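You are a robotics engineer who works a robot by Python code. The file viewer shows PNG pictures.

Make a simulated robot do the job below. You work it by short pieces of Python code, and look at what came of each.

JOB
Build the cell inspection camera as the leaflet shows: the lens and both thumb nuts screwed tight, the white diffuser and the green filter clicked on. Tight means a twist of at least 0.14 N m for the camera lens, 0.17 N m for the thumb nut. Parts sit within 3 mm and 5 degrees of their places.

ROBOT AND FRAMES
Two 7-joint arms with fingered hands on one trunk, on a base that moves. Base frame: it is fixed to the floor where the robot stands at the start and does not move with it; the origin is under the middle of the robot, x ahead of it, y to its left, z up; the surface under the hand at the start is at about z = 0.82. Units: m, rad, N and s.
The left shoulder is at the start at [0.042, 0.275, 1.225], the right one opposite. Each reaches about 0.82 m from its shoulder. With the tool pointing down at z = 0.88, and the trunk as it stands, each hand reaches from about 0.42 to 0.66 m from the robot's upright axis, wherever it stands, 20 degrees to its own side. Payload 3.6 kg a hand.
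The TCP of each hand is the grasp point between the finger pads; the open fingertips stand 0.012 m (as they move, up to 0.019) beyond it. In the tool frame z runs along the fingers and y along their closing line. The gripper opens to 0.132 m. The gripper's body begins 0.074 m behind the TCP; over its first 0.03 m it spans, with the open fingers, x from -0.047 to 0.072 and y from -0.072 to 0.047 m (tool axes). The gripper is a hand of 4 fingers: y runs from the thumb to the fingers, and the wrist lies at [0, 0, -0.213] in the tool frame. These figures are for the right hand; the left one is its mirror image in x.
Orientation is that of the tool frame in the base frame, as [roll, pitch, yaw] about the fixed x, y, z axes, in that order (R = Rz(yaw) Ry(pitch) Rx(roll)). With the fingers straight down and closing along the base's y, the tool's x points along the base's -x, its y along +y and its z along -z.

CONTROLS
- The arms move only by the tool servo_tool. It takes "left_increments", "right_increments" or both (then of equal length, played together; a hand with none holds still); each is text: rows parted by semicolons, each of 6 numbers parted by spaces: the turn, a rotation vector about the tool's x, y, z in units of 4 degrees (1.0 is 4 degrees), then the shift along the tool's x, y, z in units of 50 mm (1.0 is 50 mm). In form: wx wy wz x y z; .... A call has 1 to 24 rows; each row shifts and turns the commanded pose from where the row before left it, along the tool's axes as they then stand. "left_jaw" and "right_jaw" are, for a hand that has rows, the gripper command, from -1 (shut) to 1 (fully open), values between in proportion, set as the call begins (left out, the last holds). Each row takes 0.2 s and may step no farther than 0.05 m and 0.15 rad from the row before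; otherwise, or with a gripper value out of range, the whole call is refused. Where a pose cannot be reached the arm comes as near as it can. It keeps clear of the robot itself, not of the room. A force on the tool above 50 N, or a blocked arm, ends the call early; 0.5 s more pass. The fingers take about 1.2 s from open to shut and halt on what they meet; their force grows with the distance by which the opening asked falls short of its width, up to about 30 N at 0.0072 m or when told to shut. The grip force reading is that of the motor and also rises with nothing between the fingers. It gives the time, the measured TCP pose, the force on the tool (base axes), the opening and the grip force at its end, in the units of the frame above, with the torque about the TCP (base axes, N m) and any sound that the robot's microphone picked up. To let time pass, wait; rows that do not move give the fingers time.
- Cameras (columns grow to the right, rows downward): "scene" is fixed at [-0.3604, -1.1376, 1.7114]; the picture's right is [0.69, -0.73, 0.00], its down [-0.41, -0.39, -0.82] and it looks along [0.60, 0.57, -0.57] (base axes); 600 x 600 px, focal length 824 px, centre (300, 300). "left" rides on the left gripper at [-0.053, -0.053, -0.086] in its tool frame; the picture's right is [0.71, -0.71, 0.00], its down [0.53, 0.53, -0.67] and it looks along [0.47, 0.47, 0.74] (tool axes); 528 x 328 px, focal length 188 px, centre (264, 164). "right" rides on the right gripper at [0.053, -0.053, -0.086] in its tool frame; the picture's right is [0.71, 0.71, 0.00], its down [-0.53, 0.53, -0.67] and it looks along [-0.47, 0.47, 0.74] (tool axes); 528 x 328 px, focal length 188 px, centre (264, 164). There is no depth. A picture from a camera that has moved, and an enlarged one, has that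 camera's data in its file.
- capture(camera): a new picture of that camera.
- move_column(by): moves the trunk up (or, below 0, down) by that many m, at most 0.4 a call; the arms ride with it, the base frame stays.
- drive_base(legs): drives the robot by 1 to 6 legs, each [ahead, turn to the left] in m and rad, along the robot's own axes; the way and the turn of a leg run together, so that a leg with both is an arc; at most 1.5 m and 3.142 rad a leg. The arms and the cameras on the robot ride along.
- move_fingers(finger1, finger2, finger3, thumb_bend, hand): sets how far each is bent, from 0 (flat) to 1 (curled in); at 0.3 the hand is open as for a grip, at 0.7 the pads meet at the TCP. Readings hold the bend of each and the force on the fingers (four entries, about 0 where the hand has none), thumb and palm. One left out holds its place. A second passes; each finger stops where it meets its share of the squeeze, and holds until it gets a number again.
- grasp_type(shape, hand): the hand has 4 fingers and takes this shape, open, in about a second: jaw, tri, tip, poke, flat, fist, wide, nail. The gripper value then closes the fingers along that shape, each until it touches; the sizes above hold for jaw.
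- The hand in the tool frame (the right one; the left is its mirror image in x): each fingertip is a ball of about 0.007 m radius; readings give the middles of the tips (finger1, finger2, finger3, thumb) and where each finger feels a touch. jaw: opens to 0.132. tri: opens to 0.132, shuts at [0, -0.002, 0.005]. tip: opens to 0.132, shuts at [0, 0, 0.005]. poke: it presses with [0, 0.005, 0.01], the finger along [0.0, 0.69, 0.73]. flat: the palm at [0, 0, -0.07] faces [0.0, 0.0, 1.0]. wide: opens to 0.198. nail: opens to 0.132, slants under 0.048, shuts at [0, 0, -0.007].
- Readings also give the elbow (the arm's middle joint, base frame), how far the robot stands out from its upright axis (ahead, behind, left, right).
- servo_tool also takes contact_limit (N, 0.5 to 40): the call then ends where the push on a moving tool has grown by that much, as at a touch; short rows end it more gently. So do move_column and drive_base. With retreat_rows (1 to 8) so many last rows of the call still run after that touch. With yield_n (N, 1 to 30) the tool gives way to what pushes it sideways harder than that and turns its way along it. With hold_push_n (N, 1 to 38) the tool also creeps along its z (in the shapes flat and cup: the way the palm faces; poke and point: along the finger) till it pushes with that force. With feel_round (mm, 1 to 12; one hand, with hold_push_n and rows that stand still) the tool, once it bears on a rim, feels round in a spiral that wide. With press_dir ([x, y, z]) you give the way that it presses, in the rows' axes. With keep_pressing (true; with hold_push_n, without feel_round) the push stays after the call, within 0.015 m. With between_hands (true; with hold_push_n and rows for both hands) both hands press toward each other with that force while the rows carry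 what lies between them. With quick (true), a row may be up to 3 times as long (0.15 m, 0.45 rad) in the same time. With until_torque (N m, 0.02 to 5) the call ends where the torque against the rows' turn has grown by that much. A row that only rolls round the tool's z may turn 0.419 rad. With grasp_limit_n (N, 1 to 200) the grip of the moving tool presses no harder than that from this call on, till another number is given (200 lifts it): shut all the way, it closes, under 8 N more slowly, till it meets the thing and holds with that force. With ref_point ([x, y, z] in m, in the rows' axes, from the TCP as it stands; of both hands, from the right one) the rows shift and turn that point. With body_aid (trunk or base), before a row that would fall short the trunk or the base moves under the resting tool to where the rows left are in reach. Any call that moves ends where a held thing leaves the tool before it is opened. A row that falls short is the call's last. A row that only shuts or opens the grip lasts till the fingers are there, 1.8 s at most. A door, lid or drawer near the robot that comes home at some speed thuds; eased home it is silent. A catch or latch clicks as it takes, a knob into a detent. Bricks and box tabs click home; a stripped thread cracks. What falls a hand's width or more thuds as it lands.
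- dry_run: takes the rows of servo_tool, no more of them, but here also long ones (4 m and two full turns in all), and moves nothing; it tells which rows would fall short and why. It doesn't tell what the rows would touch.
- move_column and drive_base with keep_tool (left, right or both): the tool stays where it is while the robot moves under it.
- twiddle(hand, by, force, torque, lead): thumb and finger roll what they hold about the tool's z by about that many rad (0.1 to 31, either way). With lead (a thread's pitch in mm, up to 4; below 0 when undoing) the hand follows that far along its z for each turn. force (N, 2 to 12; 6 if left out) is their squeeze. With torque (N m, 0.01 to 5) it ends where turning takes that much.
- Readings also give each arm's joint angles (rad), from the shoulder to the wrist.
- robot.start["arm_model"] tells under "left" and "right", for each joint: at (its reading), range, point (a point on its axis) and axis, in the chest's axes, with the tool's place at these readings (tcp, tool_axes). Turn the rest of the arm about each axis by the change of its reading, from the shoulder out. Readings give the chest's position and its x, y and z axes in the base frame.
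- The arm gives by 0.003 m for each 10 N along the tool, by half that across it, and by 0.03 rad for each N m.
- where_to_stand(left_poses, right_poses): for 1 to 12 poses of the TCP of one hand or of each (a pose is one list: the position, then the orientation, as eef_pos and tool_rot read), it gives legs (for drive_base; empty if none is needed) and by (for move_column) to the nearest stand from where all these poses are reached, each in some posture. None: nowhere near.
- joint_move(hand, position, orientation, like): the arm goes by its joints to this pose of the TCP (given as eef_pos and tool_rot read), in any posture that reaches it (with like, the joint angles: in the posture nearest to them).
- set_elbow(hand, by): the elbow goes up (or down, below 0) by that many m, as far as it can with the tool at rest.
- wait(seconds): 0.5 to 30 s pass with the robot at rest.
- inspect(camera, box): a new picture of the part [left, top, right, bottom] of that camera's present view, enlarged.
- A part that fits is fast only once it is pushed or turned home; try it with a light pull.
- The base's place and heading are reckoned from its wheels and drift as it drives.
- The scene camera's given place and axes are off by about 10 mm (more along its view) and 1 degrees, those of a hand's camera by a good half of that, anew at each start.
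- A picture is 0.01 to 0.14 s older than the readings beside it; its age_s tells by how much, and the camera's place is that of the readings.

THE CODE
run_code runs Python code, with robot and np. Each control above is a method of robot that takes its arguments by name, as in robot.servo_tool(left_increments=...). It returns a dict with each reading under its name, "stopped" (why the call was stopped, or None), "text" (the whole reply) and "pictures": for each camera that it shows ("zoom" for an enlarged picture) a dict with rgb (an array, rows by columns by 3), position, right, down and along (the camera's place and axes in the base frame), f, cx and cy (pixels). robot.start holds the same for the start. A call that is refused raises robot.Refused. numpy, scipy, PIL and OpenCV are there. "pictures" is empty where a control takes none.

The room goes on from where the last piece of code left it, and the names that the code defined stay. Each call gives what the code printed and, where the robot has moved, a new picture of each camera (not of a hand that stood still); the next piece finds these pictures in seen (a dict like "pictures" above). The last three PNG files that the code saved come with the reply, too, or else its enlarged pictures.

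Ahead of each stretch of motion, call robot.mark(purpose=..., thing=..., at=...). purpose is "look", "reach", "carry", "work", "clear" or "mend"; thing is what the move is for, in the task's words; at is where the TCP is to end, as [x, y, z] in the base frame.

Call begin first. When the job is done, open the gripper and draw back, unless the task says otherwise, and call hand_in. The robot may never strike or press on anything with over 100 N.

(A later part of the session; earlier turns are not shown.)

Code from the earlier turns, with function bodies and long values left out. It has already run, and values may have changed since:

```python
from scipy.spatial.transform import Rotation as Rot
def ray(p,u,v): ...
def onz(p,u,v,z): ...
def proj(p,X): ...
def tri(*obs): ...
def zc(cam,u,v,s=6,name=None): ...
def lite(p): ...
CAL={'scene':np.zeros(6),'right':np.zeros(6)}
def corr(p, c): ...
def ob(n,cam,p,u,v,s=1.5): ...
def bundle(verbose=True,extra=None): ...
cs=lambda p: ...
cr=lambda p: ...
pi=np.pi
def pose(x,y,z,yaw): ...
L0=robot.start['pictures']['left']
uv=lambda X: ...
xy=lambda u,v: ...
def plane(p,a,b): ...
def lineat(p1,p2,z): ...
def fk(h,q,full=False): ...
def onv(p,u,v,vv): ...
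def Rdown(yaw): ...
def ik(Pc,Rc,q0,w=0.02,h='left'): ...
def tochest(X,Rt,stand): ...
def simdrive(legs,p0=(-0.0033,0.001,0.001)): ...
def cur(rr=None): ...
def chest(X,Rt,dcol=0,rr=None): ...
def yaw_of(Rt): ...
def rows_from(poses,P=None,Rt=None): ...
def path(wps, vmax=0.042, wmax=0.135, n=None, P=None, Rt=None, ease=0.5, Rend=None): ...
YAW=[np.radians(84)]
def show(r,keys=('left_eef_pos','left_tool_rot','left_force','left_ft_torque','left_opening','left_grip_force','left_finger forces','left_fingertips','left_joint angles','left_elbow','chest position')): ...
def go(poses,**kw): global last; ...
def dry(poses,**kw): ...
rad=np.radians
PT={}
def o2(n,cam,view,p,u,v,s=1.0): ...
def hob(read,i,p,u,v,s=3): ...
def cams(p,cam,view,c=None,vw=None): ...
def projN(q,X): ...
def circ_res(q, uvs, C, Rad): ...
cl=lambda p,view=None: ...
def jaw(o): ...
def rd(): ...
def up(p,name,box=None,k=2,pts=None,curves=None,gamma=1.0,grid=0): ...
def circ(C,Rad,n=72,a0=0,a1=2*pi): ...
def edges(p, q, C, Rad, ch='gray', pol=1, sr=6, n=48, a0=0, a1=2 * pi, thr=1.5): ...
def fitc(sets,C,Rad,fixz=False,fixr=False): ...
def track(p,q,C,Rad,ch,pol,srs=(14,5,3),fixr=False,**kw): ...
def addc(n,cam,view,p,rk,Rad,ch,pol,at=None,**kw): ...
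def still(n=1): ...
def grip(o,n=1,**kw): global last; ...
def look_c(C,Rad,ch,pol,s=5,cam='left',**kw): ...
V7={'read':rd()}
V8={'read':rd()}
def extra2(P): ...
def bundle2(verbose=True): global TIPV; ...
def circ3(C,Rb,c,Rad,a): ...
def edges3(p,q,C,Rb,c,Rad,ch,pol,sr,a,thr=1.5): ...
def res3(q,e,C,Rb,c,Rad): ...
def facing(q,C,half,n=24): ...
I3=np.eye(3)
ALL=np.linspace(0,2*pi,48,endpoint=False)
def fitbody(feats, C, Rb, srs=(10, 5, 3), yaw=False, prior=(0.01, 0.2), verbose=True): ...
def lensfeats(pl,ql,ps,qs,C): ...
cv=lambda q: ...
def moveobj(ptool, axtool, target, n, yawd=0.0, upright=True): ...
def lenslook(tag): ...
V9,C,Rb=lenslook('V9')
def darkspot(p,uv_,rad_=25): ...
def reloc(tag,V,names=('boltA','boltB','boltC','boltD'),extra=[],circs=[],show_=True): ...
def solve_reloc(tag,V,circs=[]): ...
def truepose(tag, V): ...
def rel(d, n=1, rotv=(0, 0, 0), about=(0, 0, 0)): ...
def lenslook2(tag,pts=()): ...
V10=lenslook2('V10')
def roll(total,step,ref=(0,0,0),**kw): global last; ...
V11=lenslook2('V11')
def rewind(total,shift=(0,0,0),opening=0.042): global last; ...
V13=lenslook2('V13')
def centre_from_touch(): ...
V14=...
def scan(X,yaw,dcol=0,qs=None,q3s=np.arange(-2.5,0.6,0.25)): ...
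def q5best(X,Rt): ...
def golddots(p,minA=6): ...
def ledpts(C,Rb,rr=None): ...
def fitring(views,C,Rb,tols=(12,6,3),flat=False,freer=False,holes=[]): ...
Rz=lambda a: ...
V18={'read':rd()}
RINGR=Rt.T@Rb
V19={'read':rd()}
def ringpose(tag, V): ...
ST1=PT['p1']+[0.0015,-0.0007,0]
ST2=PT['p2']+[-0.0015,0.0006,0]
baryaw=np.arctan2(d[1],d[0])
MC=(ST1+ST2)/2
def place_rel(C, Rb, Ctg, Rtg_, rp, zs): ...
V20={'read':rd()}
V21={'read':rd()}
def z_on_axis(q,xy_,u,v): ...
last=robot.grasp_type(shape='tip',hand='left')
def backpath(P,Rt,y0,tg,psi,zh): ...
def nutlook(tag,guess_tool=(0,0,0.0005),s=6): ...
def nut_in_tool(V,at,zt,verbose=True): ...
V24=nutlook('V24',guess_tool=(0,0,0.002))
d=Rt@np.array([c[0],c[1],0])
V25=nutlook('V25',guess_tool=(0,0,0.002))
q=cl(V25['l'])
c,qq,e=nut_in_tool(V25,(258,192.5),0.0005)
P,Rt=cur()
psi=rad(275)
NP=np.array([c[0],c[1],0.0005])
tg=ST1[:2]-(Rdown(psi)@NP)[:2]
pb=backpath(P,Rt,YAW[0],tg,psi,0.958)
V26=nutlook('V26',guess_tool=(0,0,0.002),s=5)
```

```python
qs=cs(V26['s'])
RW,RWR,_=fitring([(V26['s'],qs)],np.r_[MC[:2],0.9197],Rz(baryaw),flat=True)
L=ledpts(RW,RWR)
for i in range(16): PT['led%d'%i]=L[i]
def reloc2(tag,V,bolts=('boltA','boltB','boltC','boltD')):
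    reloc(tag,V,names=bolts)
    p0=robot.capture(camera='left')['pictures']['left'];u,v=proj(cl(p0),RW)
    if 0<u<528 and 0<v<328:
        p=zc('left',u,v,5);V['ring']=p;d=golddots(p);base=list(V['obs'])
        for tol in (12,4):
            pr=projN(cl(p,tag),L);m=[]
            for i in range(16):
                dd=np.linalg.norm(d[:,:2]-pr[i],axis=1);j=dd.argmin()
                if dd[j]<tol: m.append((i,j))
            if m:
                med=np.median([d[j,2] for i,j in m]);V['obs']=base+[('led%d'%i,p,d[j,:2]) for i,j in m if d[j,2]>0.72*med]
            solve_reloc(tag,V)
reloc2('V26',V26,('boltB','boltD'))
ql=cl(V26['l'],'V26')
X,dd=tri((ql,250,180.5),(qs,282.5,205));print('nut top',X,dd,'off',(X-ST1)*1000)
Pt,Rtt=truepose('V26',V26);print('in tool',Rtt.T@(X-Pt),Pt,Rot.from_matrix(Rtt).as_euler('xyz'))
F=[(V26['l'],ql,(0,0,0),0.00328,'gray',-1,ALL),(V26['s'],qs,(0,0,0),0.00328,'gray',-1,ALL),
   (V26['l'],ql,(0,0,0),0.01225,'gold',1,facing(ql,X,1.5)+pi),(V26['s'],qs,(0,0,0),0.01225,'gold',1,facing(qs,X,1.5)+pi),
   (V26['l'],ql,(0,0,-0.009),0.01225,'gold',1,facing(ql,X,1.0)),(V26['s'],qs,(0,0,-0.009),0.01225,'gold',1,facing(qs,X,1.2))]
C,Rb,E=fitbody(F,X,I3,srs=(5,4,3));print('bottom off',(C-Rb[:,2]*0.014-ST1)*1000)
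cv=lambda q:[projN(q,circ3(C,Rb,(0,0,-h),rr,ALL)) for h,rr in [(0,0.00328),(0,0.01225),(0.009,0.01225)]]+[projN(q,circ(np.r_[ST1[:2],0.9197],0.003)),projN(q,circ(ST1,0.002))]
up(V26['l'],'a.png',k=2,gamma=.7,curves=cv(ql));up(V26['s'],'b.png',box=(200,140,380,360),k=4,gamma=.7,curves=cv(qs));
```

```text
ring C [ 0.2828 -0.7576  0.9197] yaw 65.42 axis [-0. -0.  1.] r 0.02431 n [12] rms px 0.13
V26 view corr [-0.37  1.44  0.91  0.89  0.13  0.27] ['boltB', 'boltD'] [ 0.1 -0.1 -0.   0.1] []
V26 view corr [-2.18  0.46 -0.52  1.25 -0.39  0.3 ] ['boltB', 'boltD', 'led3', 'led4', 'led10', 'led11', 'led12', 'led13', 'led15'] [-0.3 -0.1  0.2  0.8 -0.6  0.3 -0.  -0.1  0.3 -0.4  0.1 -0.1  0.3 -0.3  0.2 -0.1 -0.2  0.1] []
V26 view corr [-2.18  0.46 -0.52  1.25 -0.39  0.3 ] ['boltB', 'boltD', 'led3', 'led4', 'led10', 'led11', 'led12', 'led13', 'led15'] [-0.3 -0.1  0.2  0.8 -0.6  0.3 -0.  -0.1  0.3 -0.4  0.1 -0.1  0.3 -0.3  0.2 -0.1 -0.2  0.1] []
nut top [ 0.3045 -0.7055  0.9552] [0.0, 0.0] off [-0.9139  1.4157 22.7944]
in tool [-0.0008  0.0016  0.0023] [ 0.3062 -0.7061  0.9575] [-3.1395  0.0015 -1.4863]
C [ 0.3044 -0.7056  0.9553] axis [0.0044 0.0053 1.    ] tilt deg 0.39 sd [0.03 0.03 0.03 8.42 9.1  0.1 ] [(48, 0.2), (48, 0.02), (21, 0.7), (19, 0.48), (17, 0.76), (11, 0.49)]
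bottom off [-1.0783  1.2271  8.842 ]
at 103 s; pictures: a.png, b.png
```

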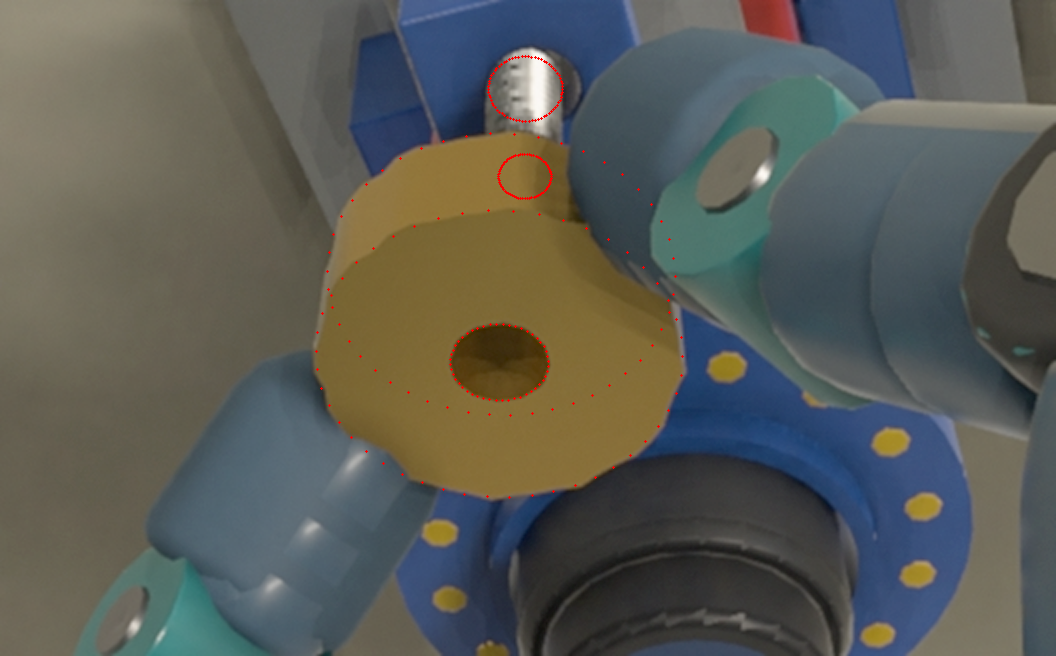

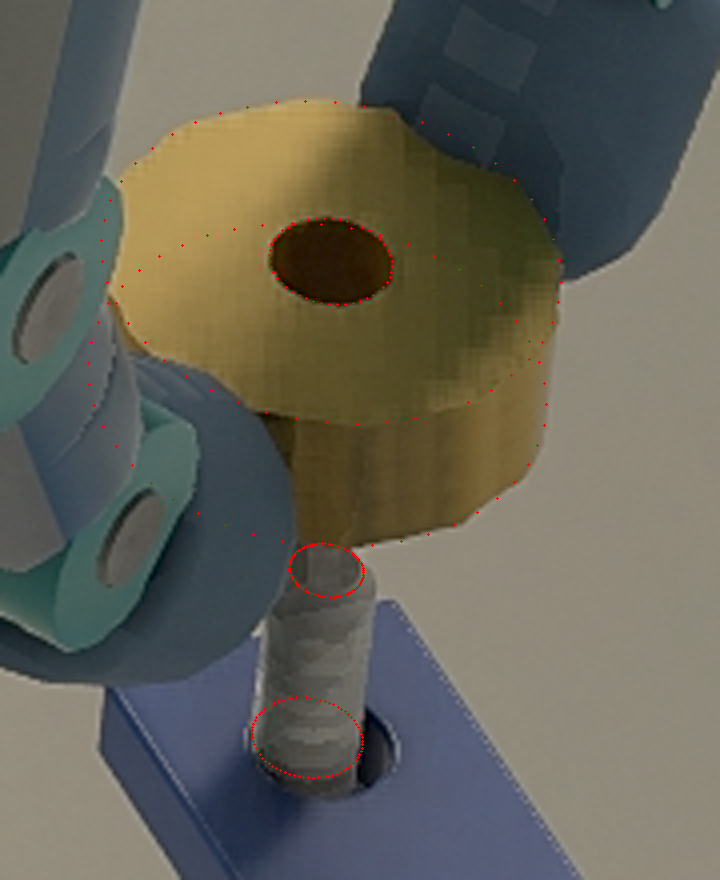

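```python
def slide_down(dxy,dzs):
    P,Rt=cur();return [(P+np.r_[dxy[:2],dz],Rt) for dz in dzs]
go(slide_down(-(C-Rb[:,2]*0.014-ST1),[-0.003,-0.0072]),contact_limit=2.5)
NUTT=Rtt.T@(C-Pt)
def nutmeasure(tag,ST,bolts,sc):
    V=nutlook(tag,guess_tool=(0,0,0.002),s=5);V['s']=zc('scene',*sc,6)
    reloc2(tag,V,bolts);ql=cl(V['l'],tag);qs=cs(V['s']);Pt,Rtt=truepose(tag,V);X=Pt+Rtt@NUTT
    F=[(V['l'],ql,(0,0,0),0.00328,'gray',-1,ALL),(V['s'],qs,(0,0,0),0.00328,'gray',-1,ALL),
       (V['l'],ql,(0,0,0),0.01225,'gold',1,facing(ql,X,1.5)+pi),(V['s'],qs,(0,0,0),0.01225,'gold',1,facing(qs,X,1.5)+pi),
       (V['l'],ql,(0,0,-0.009),0.01225,'gold',1,facing(ql,X,1.0)),(V['s'],qs,(0,0,-0.009),0.01225,'gold',1,facing(qs,X,1.2))]
    C,Rb,E=fitbody(F,X,I3,srs=(8,4,3));o=C-Rb[:,2]*0.014-ST;print('bottom off mm',(o*1000).round(2),'in tool',Rtt.T@(C-Pt),'true TCP',Pt)
    cv=lambda q:[projN(q,circ3(C,Rb,(0,0,-h),rr,ALL)) for h,rr in [(0,0.00328),(0,0.01225),(0.009,0.01225)]]+[projN(q,circ(np.r_[ST[:2],0.9197],0.003))]
    u,v=proj(qs,C).astype(int)
    up(V['l'],'a.png',k=2,gamma=.7,curves=cv(ql));up(V['s'],'b.png',box=(max(u-130,0),max(v-100,0),min(u+130,600),min(v+160,600)),k=3.4,gamma=.7,curves=cv(qs))
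    return V,C,Rb,o
V27,C,Rb,o=nutmeasure('V27',ST1,('boltB','boltD'),(392,455))
```

```text
t 103.6 stopped None
  left_eef_pos [0.3066, -0.7071, 0.9499]
  left_tool_rot [-3.138, 0.001, -1.487]
  left_force [0.2, 0.0, -0.1]
  left_ft_torque [0.02, 0.0, 0.01]
  left_opening 0.0207
  left_grip_force 7.9
  left_finger forces [0.1, 6.7, 0.0, 0.1, 6.8, 0.0]
  left_fingertips [[-0.0771, -0.0001, 0.0039], [0.0002, 0.0169, 0.0055], [0.0755, -0.0005, 0.003], [0.0002, -0.0154, 0.0052]]
  left_joint angles [0.637, 0.593, -0.812, 1.518, -2.279, 1.564, 2.546]
  left_elbow [0.517, -0.5072, 1.1842]
  chest position [0.1243, -0.2371, 1.3829]
 > left joints allow a turn about the tool's z of: [5.76, -0.873]
  err [ 0.0002 -0.0007 -0.0007] rows 2
V27 view corr [-0.01  1.46 -0.06  0.59 -0.15  0.51] ['boltB', 'boltD'] [ 0.2  0.  -0.1 -0. ] []
V27 view corr [-2.17  0.65 -1.25  0.88 -0.79  0.65] ['boltB', 'boltD', 'led2', 'led3', 'led4', 'led10', 'led11', 'led12', 'led13', 'led14', 'led15'] [-0.3  0.2  0.3  0.7 -0.5  0.1 -0.6  0.1  0.1 -0.2  0.1 -0.5  0.5 -0.4  0.2 -0.   0.1 -0.2 -0.   0.1  0.1  0.1] []
V27 view corr [-2.17  0.65 -1.25  0.88 -0.79  0.65] ['boltB', 'boltD', 'led2', 'led3', 'led4', 'led10', 'led11', 'led12', 'led13', 'led14', 'led15'] [-0.3  0.2  0.3  0.7 -0.5  0.1 -0.6  0.1  0.1 -0.2  0.1 -0.5  0.5 -0.4  0.2 -0.   0.1 -0.2 -0.   0.1  0.1  0.1] []
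C [ 0.3051 -0.7067  0.9486] axis [0.0009 0.0031 1.    ] tilt deg 0.19 sd [0.03 0.03 0.03 8.41 9.08 0.1 ] [(48, 0.23), (48, 0.25), (22, 0.85), (19, 0.48), (17, 0.75), (12, 0.51)]
bottom off mm [-0.33  0.09  2.21] in tool [-0.0012  0.0021  0.0004] true TCP [ 0.3073 -0.7078  0.9491]
at 104 s; pictures: scene, left, a.png, b.png
```

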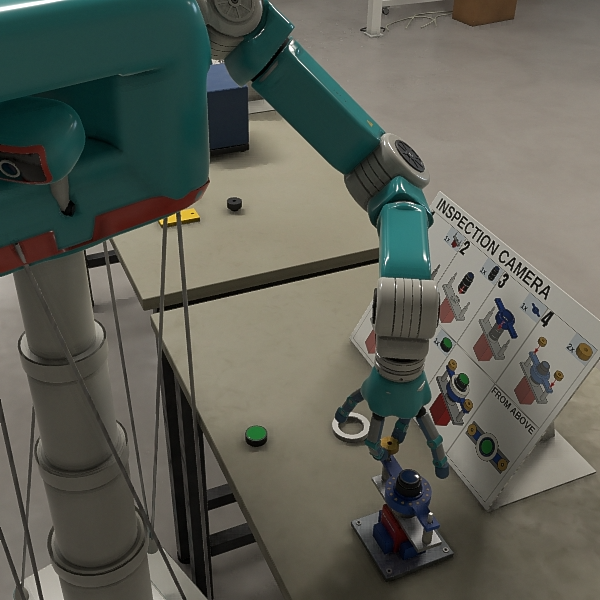

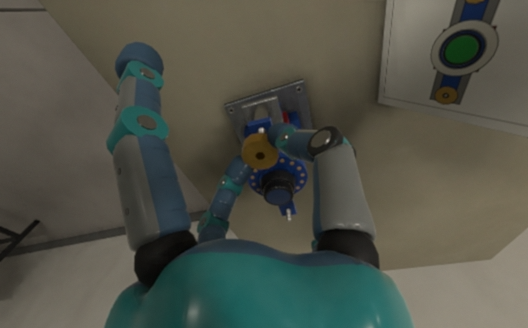

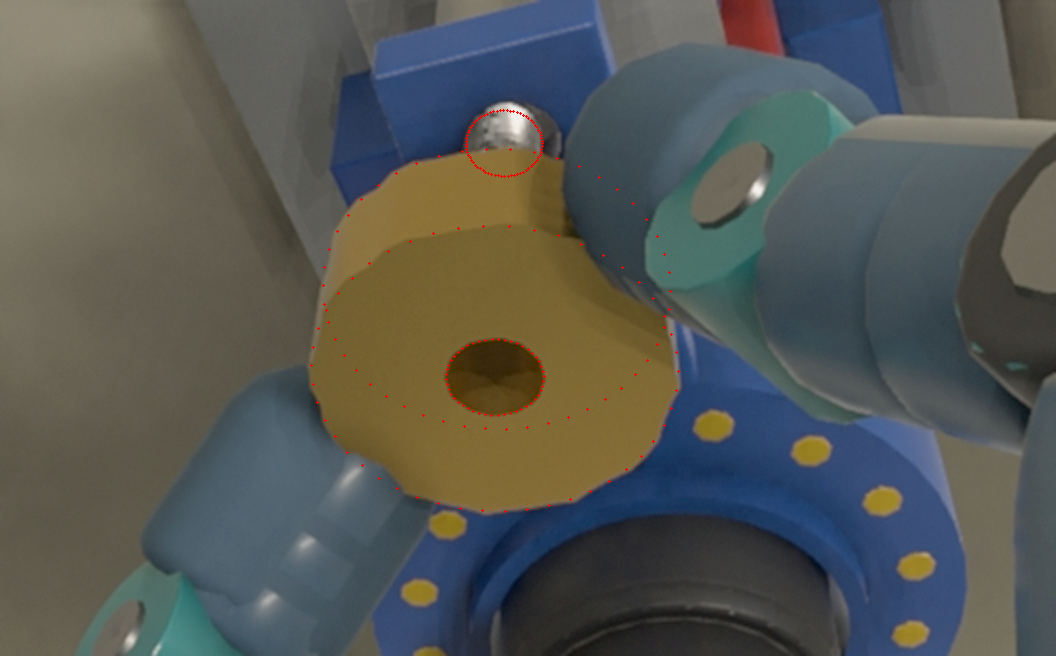

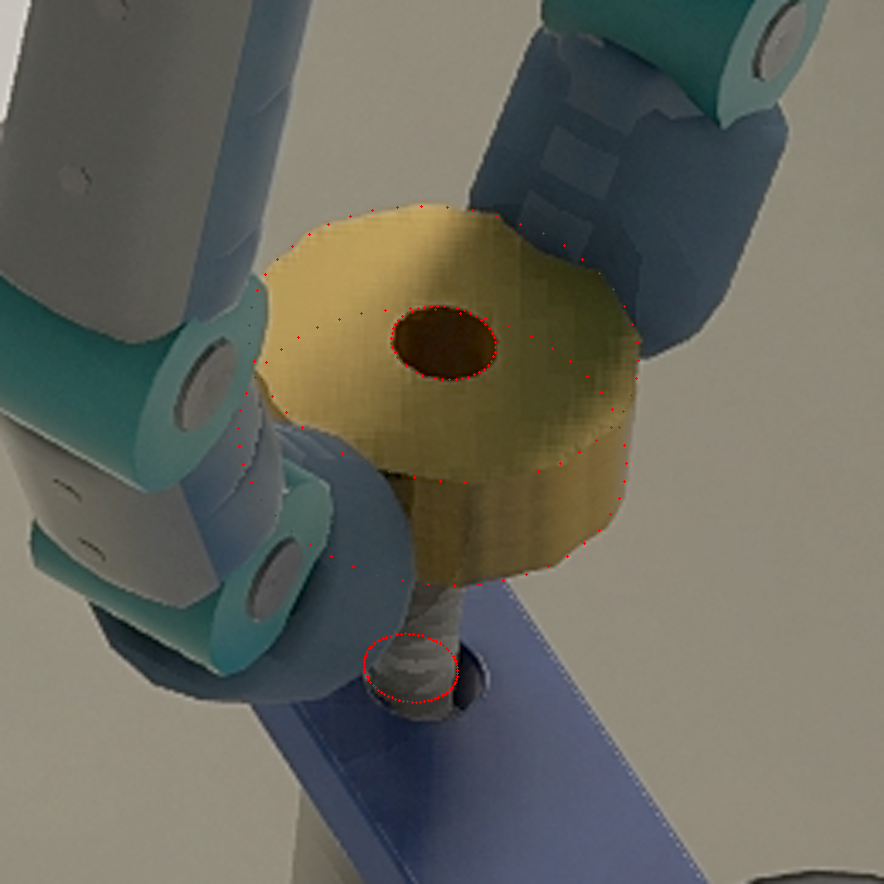

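```python
rc=robot.capture(camera='left');print(rc.keys() if 'left_eef_pos' not in rc else (rc['left_eef_pos'],last['left_eef_pos']))
pl=rc['pictures']['left'];P,Rt=cur();print('cam in tool now',Rt.T@(pl['position']-P))
P_,R_=cur(robot.start);print('cam in tool start',R_.T@(L0['position']-P_))
robot.mark(purpose="work",thing="thumb nut",at=[0.306,-0.707,0.935])
go(slide_down(np.array([0.0004,0.0]),-np.arange(1,9)*0.0015),contact_limit=2)
V28,C,Rb,o=nutmeasure('V28',ST1,('boltB','boltD'),(392,455))
```

```text
dict_keys(['stopped', 'text', 'taken', 'pictures'])
cam in tool now [-0.0528 -0.0523 -0.0867]
cam in tool start [-0.0531 -0.0535 -0.0861]
t 106.1 stopped stopped in row 8 (left hand): the force on the tool changed by as much as was asked; the commanded pose now lies on the row's line, as far along as the tool got
  left_eef_pos [0.3072, -0.7066, 0.9381]
  left_tool_rot [-3.138, 0.001, -1.487]
  left_force [-0.3, -0.3, -2.1]
  left_ft_torque [-0.01, -0.01, -0.02]
  left_opening 0.0207
  left_grip_force 8.6
  left_finger forces [0.0, 7.7, 0.1, 0.0, 6.4, 0.0]
  left_fingertips [[-0.0771, -0.0001, 0.0039], [0.0002, 0.0169, 0.0055], [0.0755, -0.0005, 0.003], [0.0002, -0.0154, 0.0052]]
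  left_joint angles [0.627, 0.583, -0.82, 1.491, -2.292, 1.536, 2.534]
  left_elbow [0.5119, -0.5051, 1.1824]
  chest position [0.1236, -0.2388, 1.3832]
 > left joints allow a turn about the tool's z of: [5.76, -0.873]
 > stopped in row 8 (left hand): the force on the tool changed by as much as was asked; the commanded pose now lies on the row's line, as far along as the tool got
  err [0.0002 0.0005 0.0002] rows 8
V28 view corr [ 0.44  0.88  1.74  0.68 -0.28  0.49] ['boltB', 'boltD'] [ 0.1 -0.2 -0.1  0.2] []
V28 view corr [-0.51 -0.66  0.42  1.14 -0.58  0.6 ] ['boltB', 'boltD', 'led0', 'led1', 'led2', 'led3', 'led4', 'led11', 'led12', 'led13', 'led14', 'led15'] [-0.3 -0.1  0.   0.8 -0.   0.2 -0.2  0.  -0.2 -0.1 -0.3 -0.2  0.  -0.4  0.3 -0.6  0.3 -0.1  0.2 -0.   0.2  0.3  0.1  0.2] []
V28 view corr [-0.51 -0.66  0.42  1.14 -0.58  0.6 ] ['boltB', 'boltD', 'led0', 'led1', 'led2', 'led3', 'led4', 'led11', 'led12', 'led13', 'led14', 'led15'] [-0.3 -0.1  0.   0.8 -0.   0.2 -0.2  0.  -0.2 -0.1 -0.3 -0.2  0.  -0.4  0.3 -0.6  0.3 -0.1  0.2 -0.   0.2  0.3  0.1  0.2] []
C [ 0.3055 -0.7065  0.9364] axis [-0.0012 -0.0026  1.    ] tilt deg 0.17 sd [0.03 0.03 0.03 8.96 9.67 0.1 ] [(48, 0.25), (47, 0.25), (21, 0.54), (19, 0.48), (17, 1.01), (13, 0.48)]
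bottom off mm [  0.08   0.41 -10.01] in tool [-0.001   0.0024  0.0009] true TCP [ 0.308  -0.7073  0.9373]
at 106 s; pictures: scene, left, a.png, b.png
```

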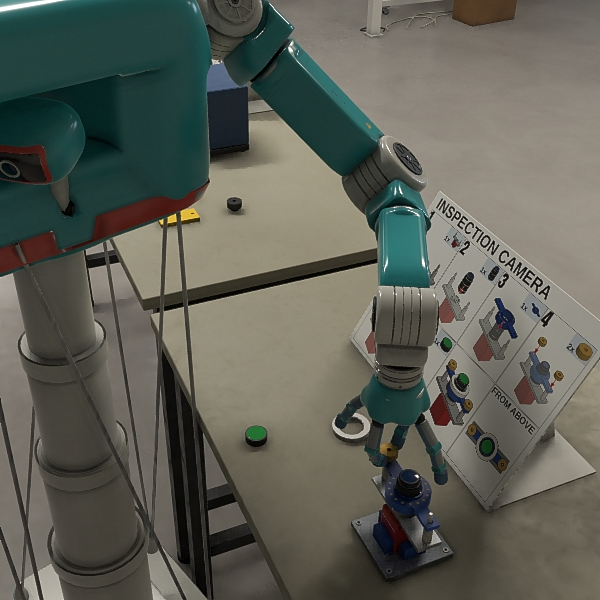

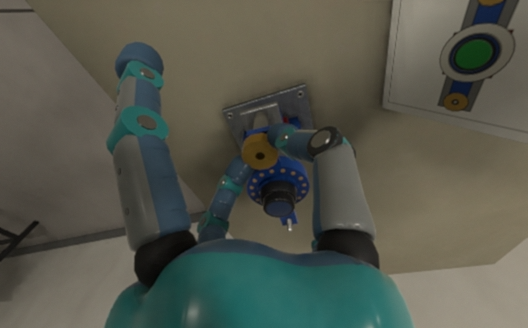

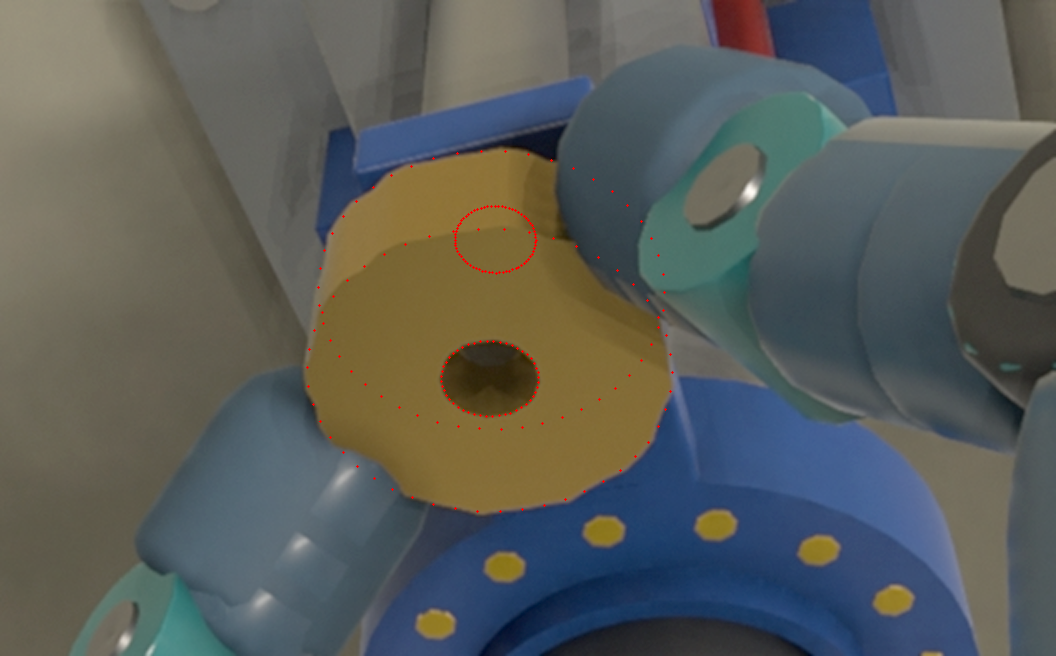

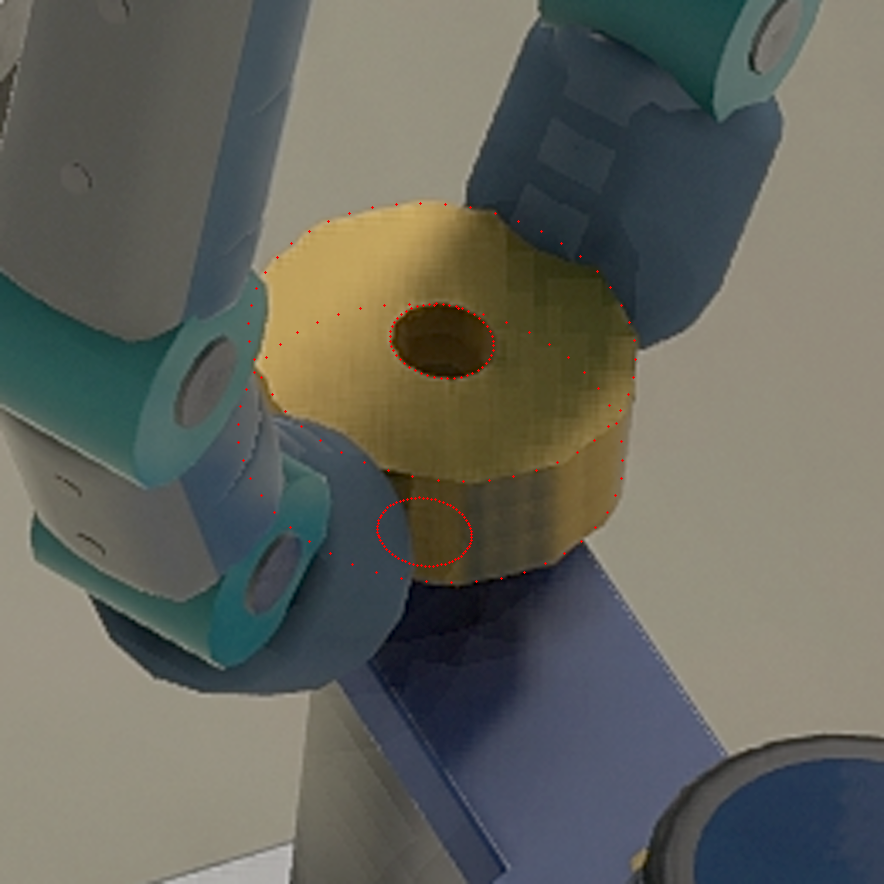

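```python
last=robot.twiddle(hand='left',by=6.3,force=6,torque=0.22,lead=1.0);show(last)
def nuttop(ST,sc,z0,name='b.png'):
    p=zc('scene',*sc,6);q=cs(p)
    e,Cn,Rr,rms=track(p,q,np.r_[ST[:2],z0],0.00328,'gray',-1,srs=(8,4,3));X=z_on_axis(q,ST,*proj(q,Cn))
    print('nut top',X,'r',round(Rr,5),'rms',round(rms,2),len(e))
    u,v=proj(q,X).astype(int);up(p,name,box=(max(u-150,0),max(v-130,0),min(u+150,600),min(v+170,600)),k=3,gamma=.7,curves=[e]);return X
X=nuttop(ST1,(392,455),0.9355)
```

```text
t 125.4 stopped None
  left_eef_pos [0.3054, -0.7046, 0.9369]
  left_tool_rot [3.135, 0.004, 1.631]
  left_force [0.1, 0.2, -0.4]
  left_ft_torque [-0.01, 0.01, 0.04]
  left_opening 0.0281
  left_grip_force 0.0
  left_finger forces [0.0, 0.0, 0.0, 0.1, 0.0, 0.1]
  left_fingertips [[-0.0928, -0.0001, -0.0069], [0.0005, 0.0208, 0.0049], [0.0945, 0.0005, -0.0082], [0.0001, -0.021, 0.0061]]
  left_joint angles [0.935, 0.749, -1.346, 1.508, -1.974, 1.215, -0.414]
  left_elbow [0.5288, -0.5558, 1.2673]
  chest position [0.1238, -0.2386, 1.3832]
 > fingers rolled: 6.301
 > strokes: 3
nut top [ 0.3053 -0.7066  0.9355] r 0.00329 rms 0.12 48
at 125 s; pictures: scene, left, b.png
```

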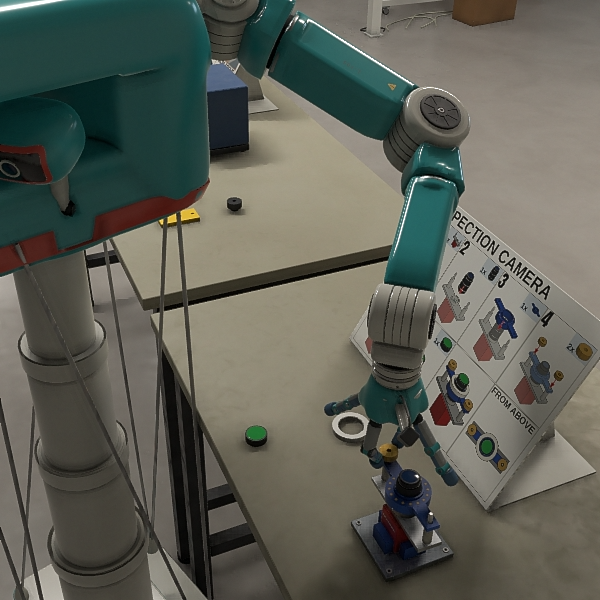

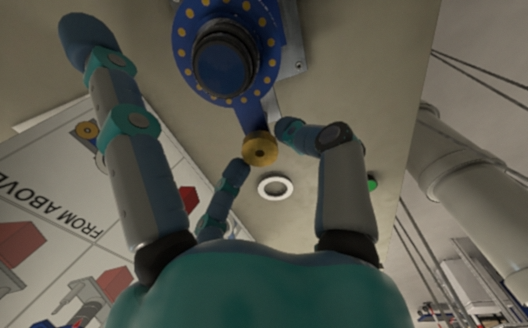

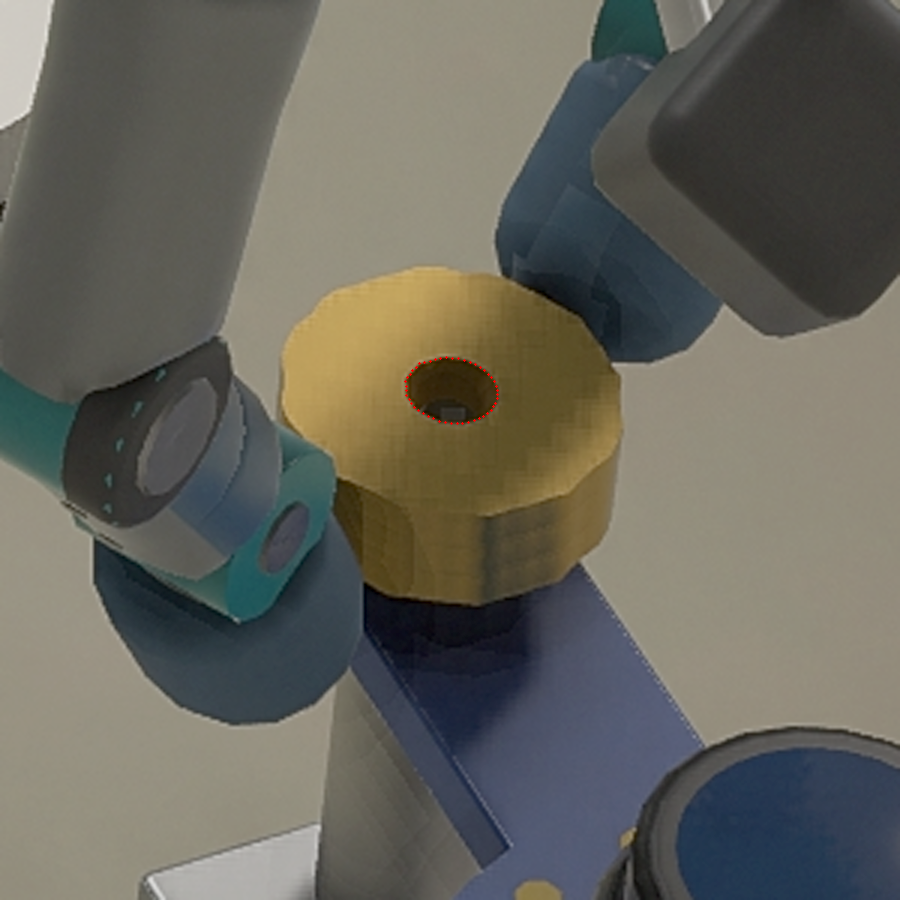

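```python
def on_tool_plane(q,u,v,P,Rt,axis,val):
    o,d=ray(q,u,v);o=Rt.T@(o-P);d=Rt.T@d;t=(val-o[axis])/d[axis];return o+t*d
Pt,Rtt=truepose('V26',V26);q=cs(V26['s'])
for w in (0.007,0.009):
    print('f2 DIP',on_tool_plane(q,233,274,Pt,Rtt,0,w),'PIP',on_tool_plane(q,213,217,Pt,Rtt,0,w),'thumb DIP',on_tool_plane(q,381,116,Pt,Rtt,0,w))
    print('f3 DIP',on_tool_plane(q,567,328,Pt,Rtt,1,w),'PIP',on_tool_plane(q,533,213,Pt,Rtt,1,w))
sp=zc('scene',400,460,4);q=cs(sp)
e,Cn,Rr,rms=track(sp,q,np.r_[MC[:2],0.9425],0.01045,'blue',1,srs=(6,3));print('lens top',z_on_axis(q,PT['mount'],*proj(q,Cn)),Rr,rms)
print(last['left_bend'])
up(sp,'a.png',k=1.7,gamma=.8,pts=[proj(q,ST2)]);
```

```text
f2 DIP [ 0.007   0.0331 -0.0065] PIP [ 0.007   0.0437 -0.0309] thumb DIP [ 0.007  -0.0226 -0.0108]
f3 DIP [ 0.0709  0.007  -0.0124] PIP [ 0.0596  0.007  -0.0376]
f2 DIP [ 0.009   0.0366 -0.0105] PIP [ 0.009   0.0471 -0.0347] thumb DIP [ 0.009  -0.0188 -0.0148]
f3 DIP [ 0.0718  0.009  -0.0146] PIP [ 0.0605  0.009  -0.0397]
lens top [ 0.2829 -0.757   0.9419] 0.010387725411736378 0.10974995951874916
[0.08, 0.61, 0.06, 0.62]
at 125 s; pictures: a.png
```

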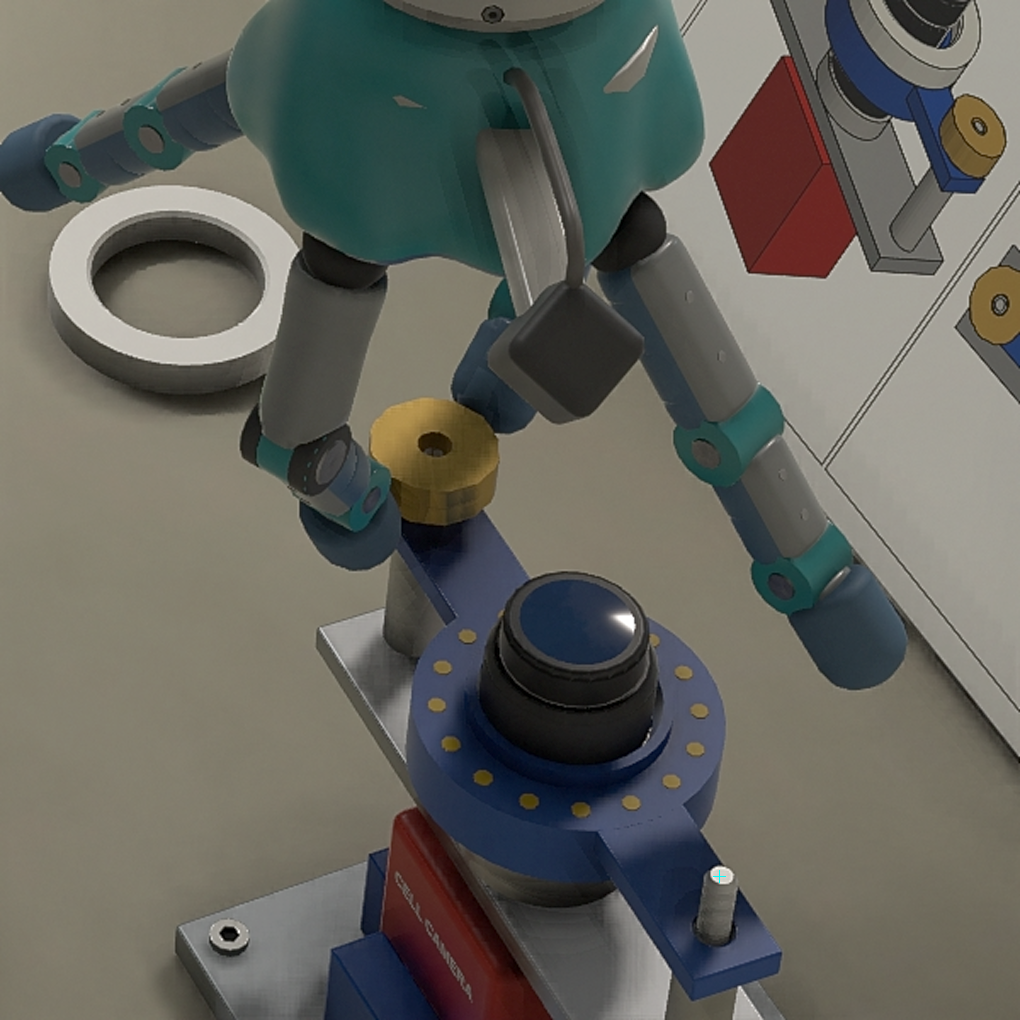

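```python
s42,c42=np.sin(rad(42)),np.cos(rad(42));h=np.sqrt(.5)
FL=np.diag([1,-1,-1.])
def toolcam(p):
    # the hand camera in a frame that is the tool frame with y and z flipped (z up), nominal mount plus calibration
    q=dict(p);q['position']=FL@np.array([-0.053,-0.053,-0.086]);q['right']=FL@np.array([h,-h,0]);q['down']=FL@np.array([h*c42,h*c42,-s42]);q['along']=FL@np.array([h*s42,h*s42,c42])
    return corr(q,CAL['left'])
def tc(rd_):
    t=rd_['left_touch'];f=np.array(rd_['left_fingertips'])
    return [None if t[a] is None else round((t[a][k]+t[b][k])/2,4) for a,b,k in ((0,2,0),(1,3,1))],((f[0,0]+f[2,0])/2).round(4),((f[1,1]+f[3,1])/2).round(4)
for nm,V,key in (('V7',V7,'lens'),('V8',V8,'d'),('V9',V9,'d'),('V10',V10,'d'),('V11',V11,'d'),('V13',V13,'d'),('V14',V14,'d')):
    p=V[key];q=toolcam(p);x0=-0.003 if nm in('V7','V8','V9','V10','V11') else 0
    C,Rb,E=fitbody([(p,q,(0,0,0),0.01045,'blue',1,ALL)],[x0,0,0.009],I3,srs=(20,10,4,3),prior=(0.01,0.005),verbose=False);print(nm,FL@C,tc(V['read']))
for nm,V in (('V18',V18),('V19',V19),('V20',V20),('V21',V21)):
    C,Rb,_=fitring([(V['l'],toolcam(V['l']))],FL@np.array([0.0005,0.001,-0.0006]),FL@RINGR,tols=(20,8,4));print(nm,FL@(C-Rb[:,2]*0.0056),tc(V['read']))
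def nut_tool(p,guess,verbose=True):
    q=toolcam(p);X=FL@np.array(guess)
    F=[(p,q,(0,0,0),0.00328,'gray',-1,ALL),(p,q,(0,0,0),0.01225,'gold',1,facing(q,X,1.6)+pi),(p,q,(0,0,-0.009),0.01225,'gold',1,facing(q,X,1.2))]
    C,Rb,E=fitbody(F,X,I3,srs=(20,10,4,3),prior=(0.01,0.003),verbose=False);return FL@C
for nm,V in (('V25',V25),('V26',V26),('V27',V27),('V28',V28)): print(nm,nut_tool(V['l'],(0,0.001,0.001)),tc(V['read']))
pn=zc('left',261,150,5);print('now',nut_tool(pn,(0,0.001,0.001)))
```

```text
V7 [-0.0044  0.0009 -0.0089] ([-0.0032, 0.0], np.float64(-0.0032), np.float64(0.0004))
V8 [-0.0038  0.0015 -0.0082] ([-0.0034, 0.0004], np.float64(-0.0026), np.float64(0.0009))
V9 [-0.0037  0.0016 -0.0081] ([-0.0026, 0.0], np.float64(-0.0026), np.float64(0.0009))
V10 [-0.005   0.0005 -0.0109] ([-0.0027, 0.0004], np.float64(-0.0026), np.float64(0.0009))
V11 [-0.0038  0.0011 -0.008 ] ([-0.0034, 0.0002], np.float64(-0.0025), np.float64(0.0002))
V13 [-0.0017  0.0001 -0.0091] ([-0.0004, -0.0005], np.float64(-0.0005), np.float64(0.0))
V14 [-0.0011  0.0001 -0.0104] ([-0.0003, -0.0005], np.float64(0.0), np.float64(-0.0006))
ring C [-0.0004 -0.0015 -0.0001] yaw -45.05 axis [ 0.0265 -0.0097  0.9996] r 0.02431 n [16] rms px 0.15
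V18 [-0.0005  0.0015  0.0057] ([0.0002, 0.0006], np.float64(-0.0002), np.float64(0.0009))
ring C [-0.0006 -0.0016 -0.0001] yaw -45.55 axis [ 0.0248 -0.0077  0.9997] r 0.02431 n [15] rms px 0.21
V19 [-0.0007  0.0015  0.0056] ([0.0, 0.0011], np.float64(-0.0002), np.float64(0.0008))
ring C [-0.0005 -0.0016 -0.    ] yaw -45.58 axis [ 0.0257 -0.0023  0.9997] r 0.02431 n [14] rms px 0.15
V20 [-0.0006  0.0016  0.0056] ([0.0003, 0.0004], np.float64(-0.0002), np.float64(0.0004))
ring C [-0.0006 -0.0015  0.0003] yaw -45.59 axis [ 0.0239 -0.0076  0.9997] r 0.02431 n [9] rms px 0.14
V21 [-0.0007  0.0014  0.0053] ([-0.0005, 0.0011], np.float64(-0.0002), np.float64(0.0004))
V25 [-0.0015  0.0013  0.0002] ([None, 0.0011], np.float64(0.0), np.float64(0.0006))
V26 [-0.0015  0.0011  0.0005] ([None, 0.0012], np.float64(-0.0008), np.float64(0.0007))
V27 [-0.0015  0.0011  0.0005] ([None, 0.001], np.float64(-0.0008), np.float64(0.0007))
V28 [-0.0011  0.0016  0.001 ] ([None, 0.0013], np.float64(-0.0008), np.float64(0.0007))
now [-0.0024  0.0005  0.0016]
at 125 s; pictures: 294_zoom.png
```

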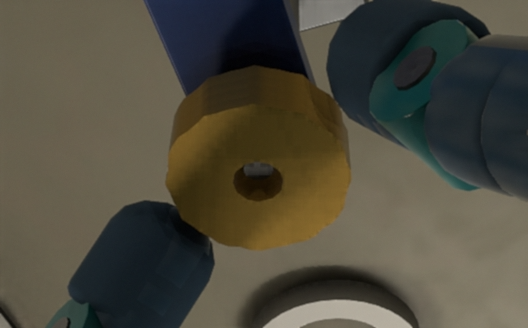

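```python
CAL['left']=CAL['left']+np.array([0,0,0,0.00106,0.00005,0.00005])
YAW[0]=yaw_of(cur()[1]);print(np.degrees(YAW[0]))
def wind(total,shift=(0,0,0),**kw):
    global last
    n=int(np.ceil(abs(total)/0.41));w=-total/n/np.radians(4)
    y0=yaw_of(cur()[1]);q7=last['left_joint angles'][6]
    rows=(['0 0 0 %.5f %.5f %.5f'%tuple(np.array(shift)/0.05)] if np.any(shift) else [])+['0 0 %.5f 0 0 0'%w]*n
    last=robot.servo_tool(left_increments='; '.join(rows),**kw)
    dq=last['left_joint angles'][6]-q7;dy=yaw_of(cur()[1])-y0;dy+=2*pi*np.round((dq-dy)/(2*pi));YAW[0]+=dy
    show(last,keys=('left_eef_pos','left_tool_rot','left_force','left_ft_torque','left_opening','left_finger forces','left_fingertips'))
def fingers(b,spare=0.04):
    global last
    last=robot.move_fingers(finger1=spare,finger2=b,finger3=spare,thumb_bend=b,hand='left')
    show(last,keys=('left_force','left_ft_torque','left_opening','left_grip_force','left_bend','left_finger forces','left_fingertips'));print('  touch',last.get('left_touch'))
wind(rad(303)-YAW[0],shift=(-0.0016,-0.0002,0.0008),grasp_limit_n=14)
pn=zc('left',261,150,5);c=nut_tool(pn,(0,0.0,0.001));print('nut in tool',c)
fingers(0.75)
pn=zc('left',261,150,5);c=nut_tool(pn,c);print('nut in tool',c)
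up(zc('scene',400,450,4),'a.png',k=1.5,gamma=.8);
```

```text
93.44941638583727
t 127.9 stopped None
  left_eef_pos [0.3044, -0.7067, 0.9367]
  left_tool_rot [3.139, -0.002, -0.991]
  left_force [-0.1, 0.1, -0.2]
  left_ft_torque [-0.05, -0.01, 0.01]
  left_opening 0.028
  left_finger forces [0.0, 0.0, 0.0, 0.0, 0.0, 0.0]
  left_fingertips [[-0.0939, 0.0008, -0.0067], [0.0005, 0.0208, 0.0049], [0.0945, 0.0005, -0.0082], [0.0001, -0.021, 0.0061]]
 > left joints allow a turn about the tool's z of: [6.283, -0.349]
nut in tool [-0.0005 -0.0004  0.0004]
t 129.1 stopped None
  left_force [1.7, 2.8, 2.2]
  left_ft_torque [0.03, -0.02, 0.03]
  left_opening 0.0808
  left_grip_force 6.7
  left_bend [0.08, 0.62, 0.02, 0.69]
  left_finger forces [0.1, 5.2, 0.1, 0.0, 8.3, 0.1]
  left_fingertips [[-0.0931, -0.0007, -0.0075], [0.0003, 0.0189, 0.0073], [0.0965, -0.0002, -0.0102], [0.0001, -0.0138, 0.0076]]
  touch [None, [-0.0005, 0.016, 0.0071], None, [0.0001, -0.0091, 0.0083]]
nut in tool [-0.001   0.0027  0.0011]
at 129 s; pictures: scene, left, a.png
```

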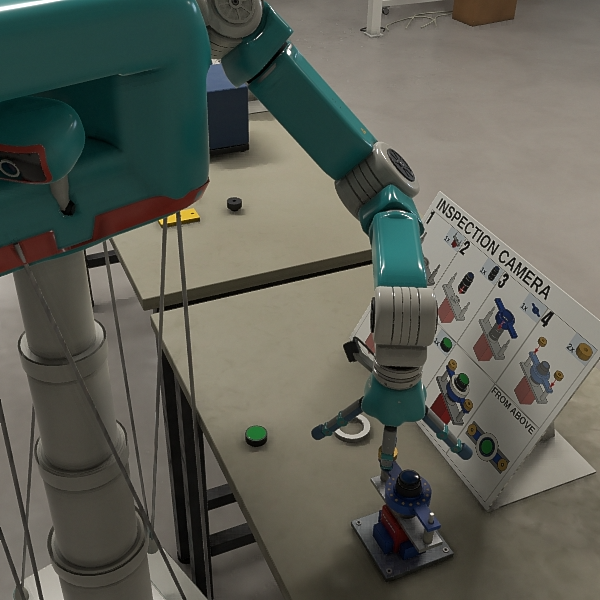

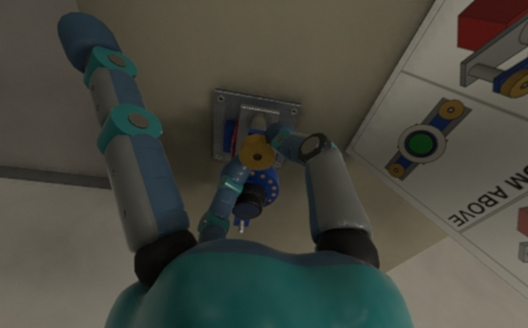

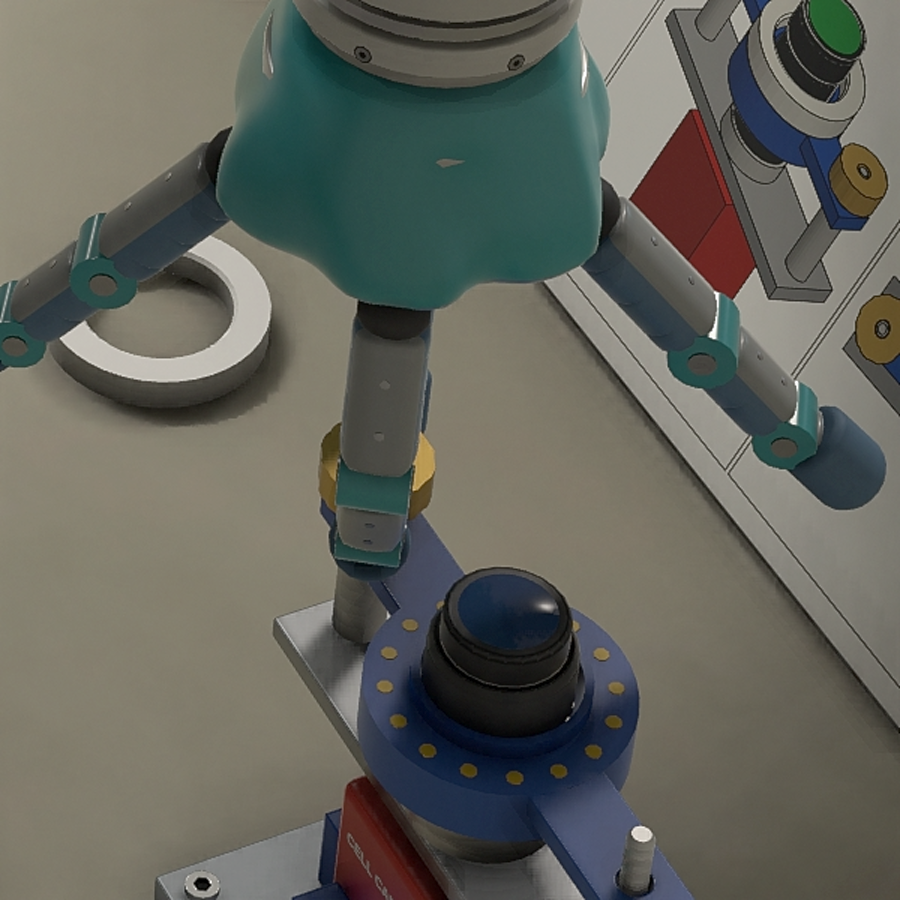

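```python
grip(0.018,n=2,grasp_limit_n=14);print(last['left_bend'],last.get('left_touch'))
pn=zc('left',261,150,5);c=nut_tool(pn,(0,0.001,0.001));print('nut in tool',c)
X=None
```

```text
t 130.6 stopped None
  left_eef_pos [0.3059, -0.7082, 0.9344]
  left_tool_rot [3.14, -0.003, -0.996]
  left_force [0.0, -0.5, -0.3]
  left_ft_torque [-0.02, -0.02, 0.01]
  left_opening 0.0192
  left_grip_force 0.1
  left_finger forces [0.0, 1.2, 0.1, 0.0, 0.6, 0.0]
  left_fingertips [[-0.0957, -0.0004, -0.0088], [0.0002, 0.0191, 0.0061], [0.0965, -0.0002, -0.0102], [0.0003, -0.0174, 0.0062]]
  left_joint angles [0.593, 0.548, -0.761, 1.484, -2.346, 1.564, 2.991]
  left_elbow [0.5062, -0.4981, 1.1691]
  chest position [0.1251, -0.2367, 1.3828]
 > left joints allow a turn about the tool's z of: [6.283, -0.349]
[0.06, 0.62, 0.04, 0.65] [None, [0.0002, 0.0131, 0.0059], None, [-0.0003, -0.0107, 0.0066]]
nut in tool [-0.0021  0.0009 -0.0001]
at 131 s; pictures: scene, left, 302_zoom.png
```

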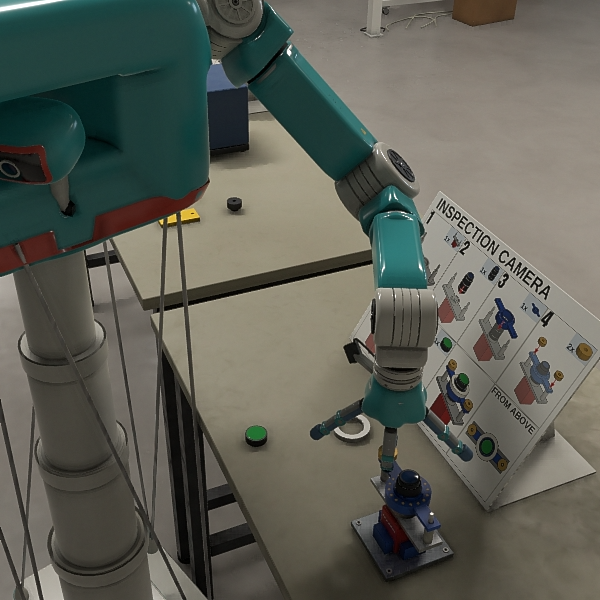

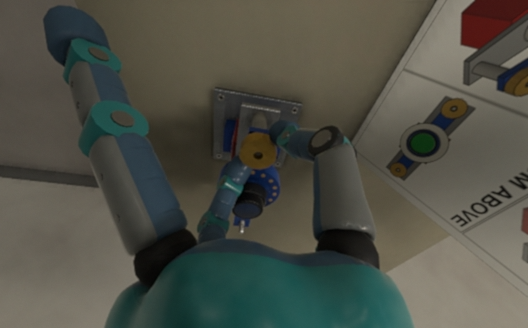

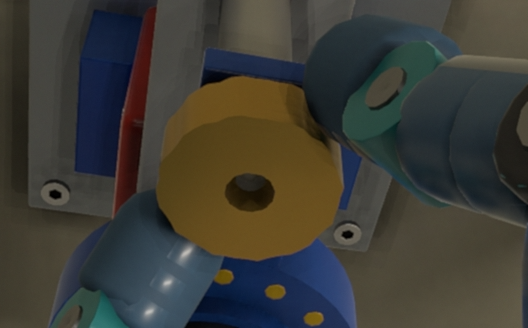

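```python
def tshift(d,n=2,**kw):
    global last
    last=robot.servo_tool(left_increments='; '.join(['0 0 0 %.5f %.5f %.5f'%tuple(np.array(d)/0.05)]+['0 0 0 0 0 0']*(n-1)),**kw);show(last,keys=('left_eef_pos','left_force','left_ft_torque','left_opening','left_grip_force','left_bend','left_finger forces','left_fingertips'));print('  touch',last.get('left_touch'))
tshift((-0.0018,0.0003,0),n=3,left_jaw=jaw(0.010),grasp_limit_n=14)
pn=zc('left',261,150,5);c=nut_tool(pn,(0,0.001,0.001));print('nut in tool',c)
```

```text
t 132.4 stopped None
  left_eef_pos [0.3036, -0.7066, 0.936]
  left_force [-0.4, -1.2, -1.0]
  left_ft_torque [0.01, -0.03, 0.03]
  left_opening 0.0193
  left_grip_force 14.0
  left_bend [0.27, 0.64, 0.25, 0.64]
  left_finger forces [0.0, 13.5, 0.0, 0.0, 12.7, 0.0]
  left_fingertips [[-0.075, -0.0006, 0.0039], [-0.0001, 0.0165, 0.0054], [0.0793, -0.0001, 0.003], [-0.0006, -0.0146, 0.0054]]
 > left joints allow a turn about the tool's z of: [6.283, -0.349]
  touch [None, [0.0, 0.013, 0.0046], None, [0.0007, -0.0112, 0.0044]]
nut in tool [-0.0016  0.0012  0.0001]
at 133 s; pictures: scene, 305_zoom.png
```

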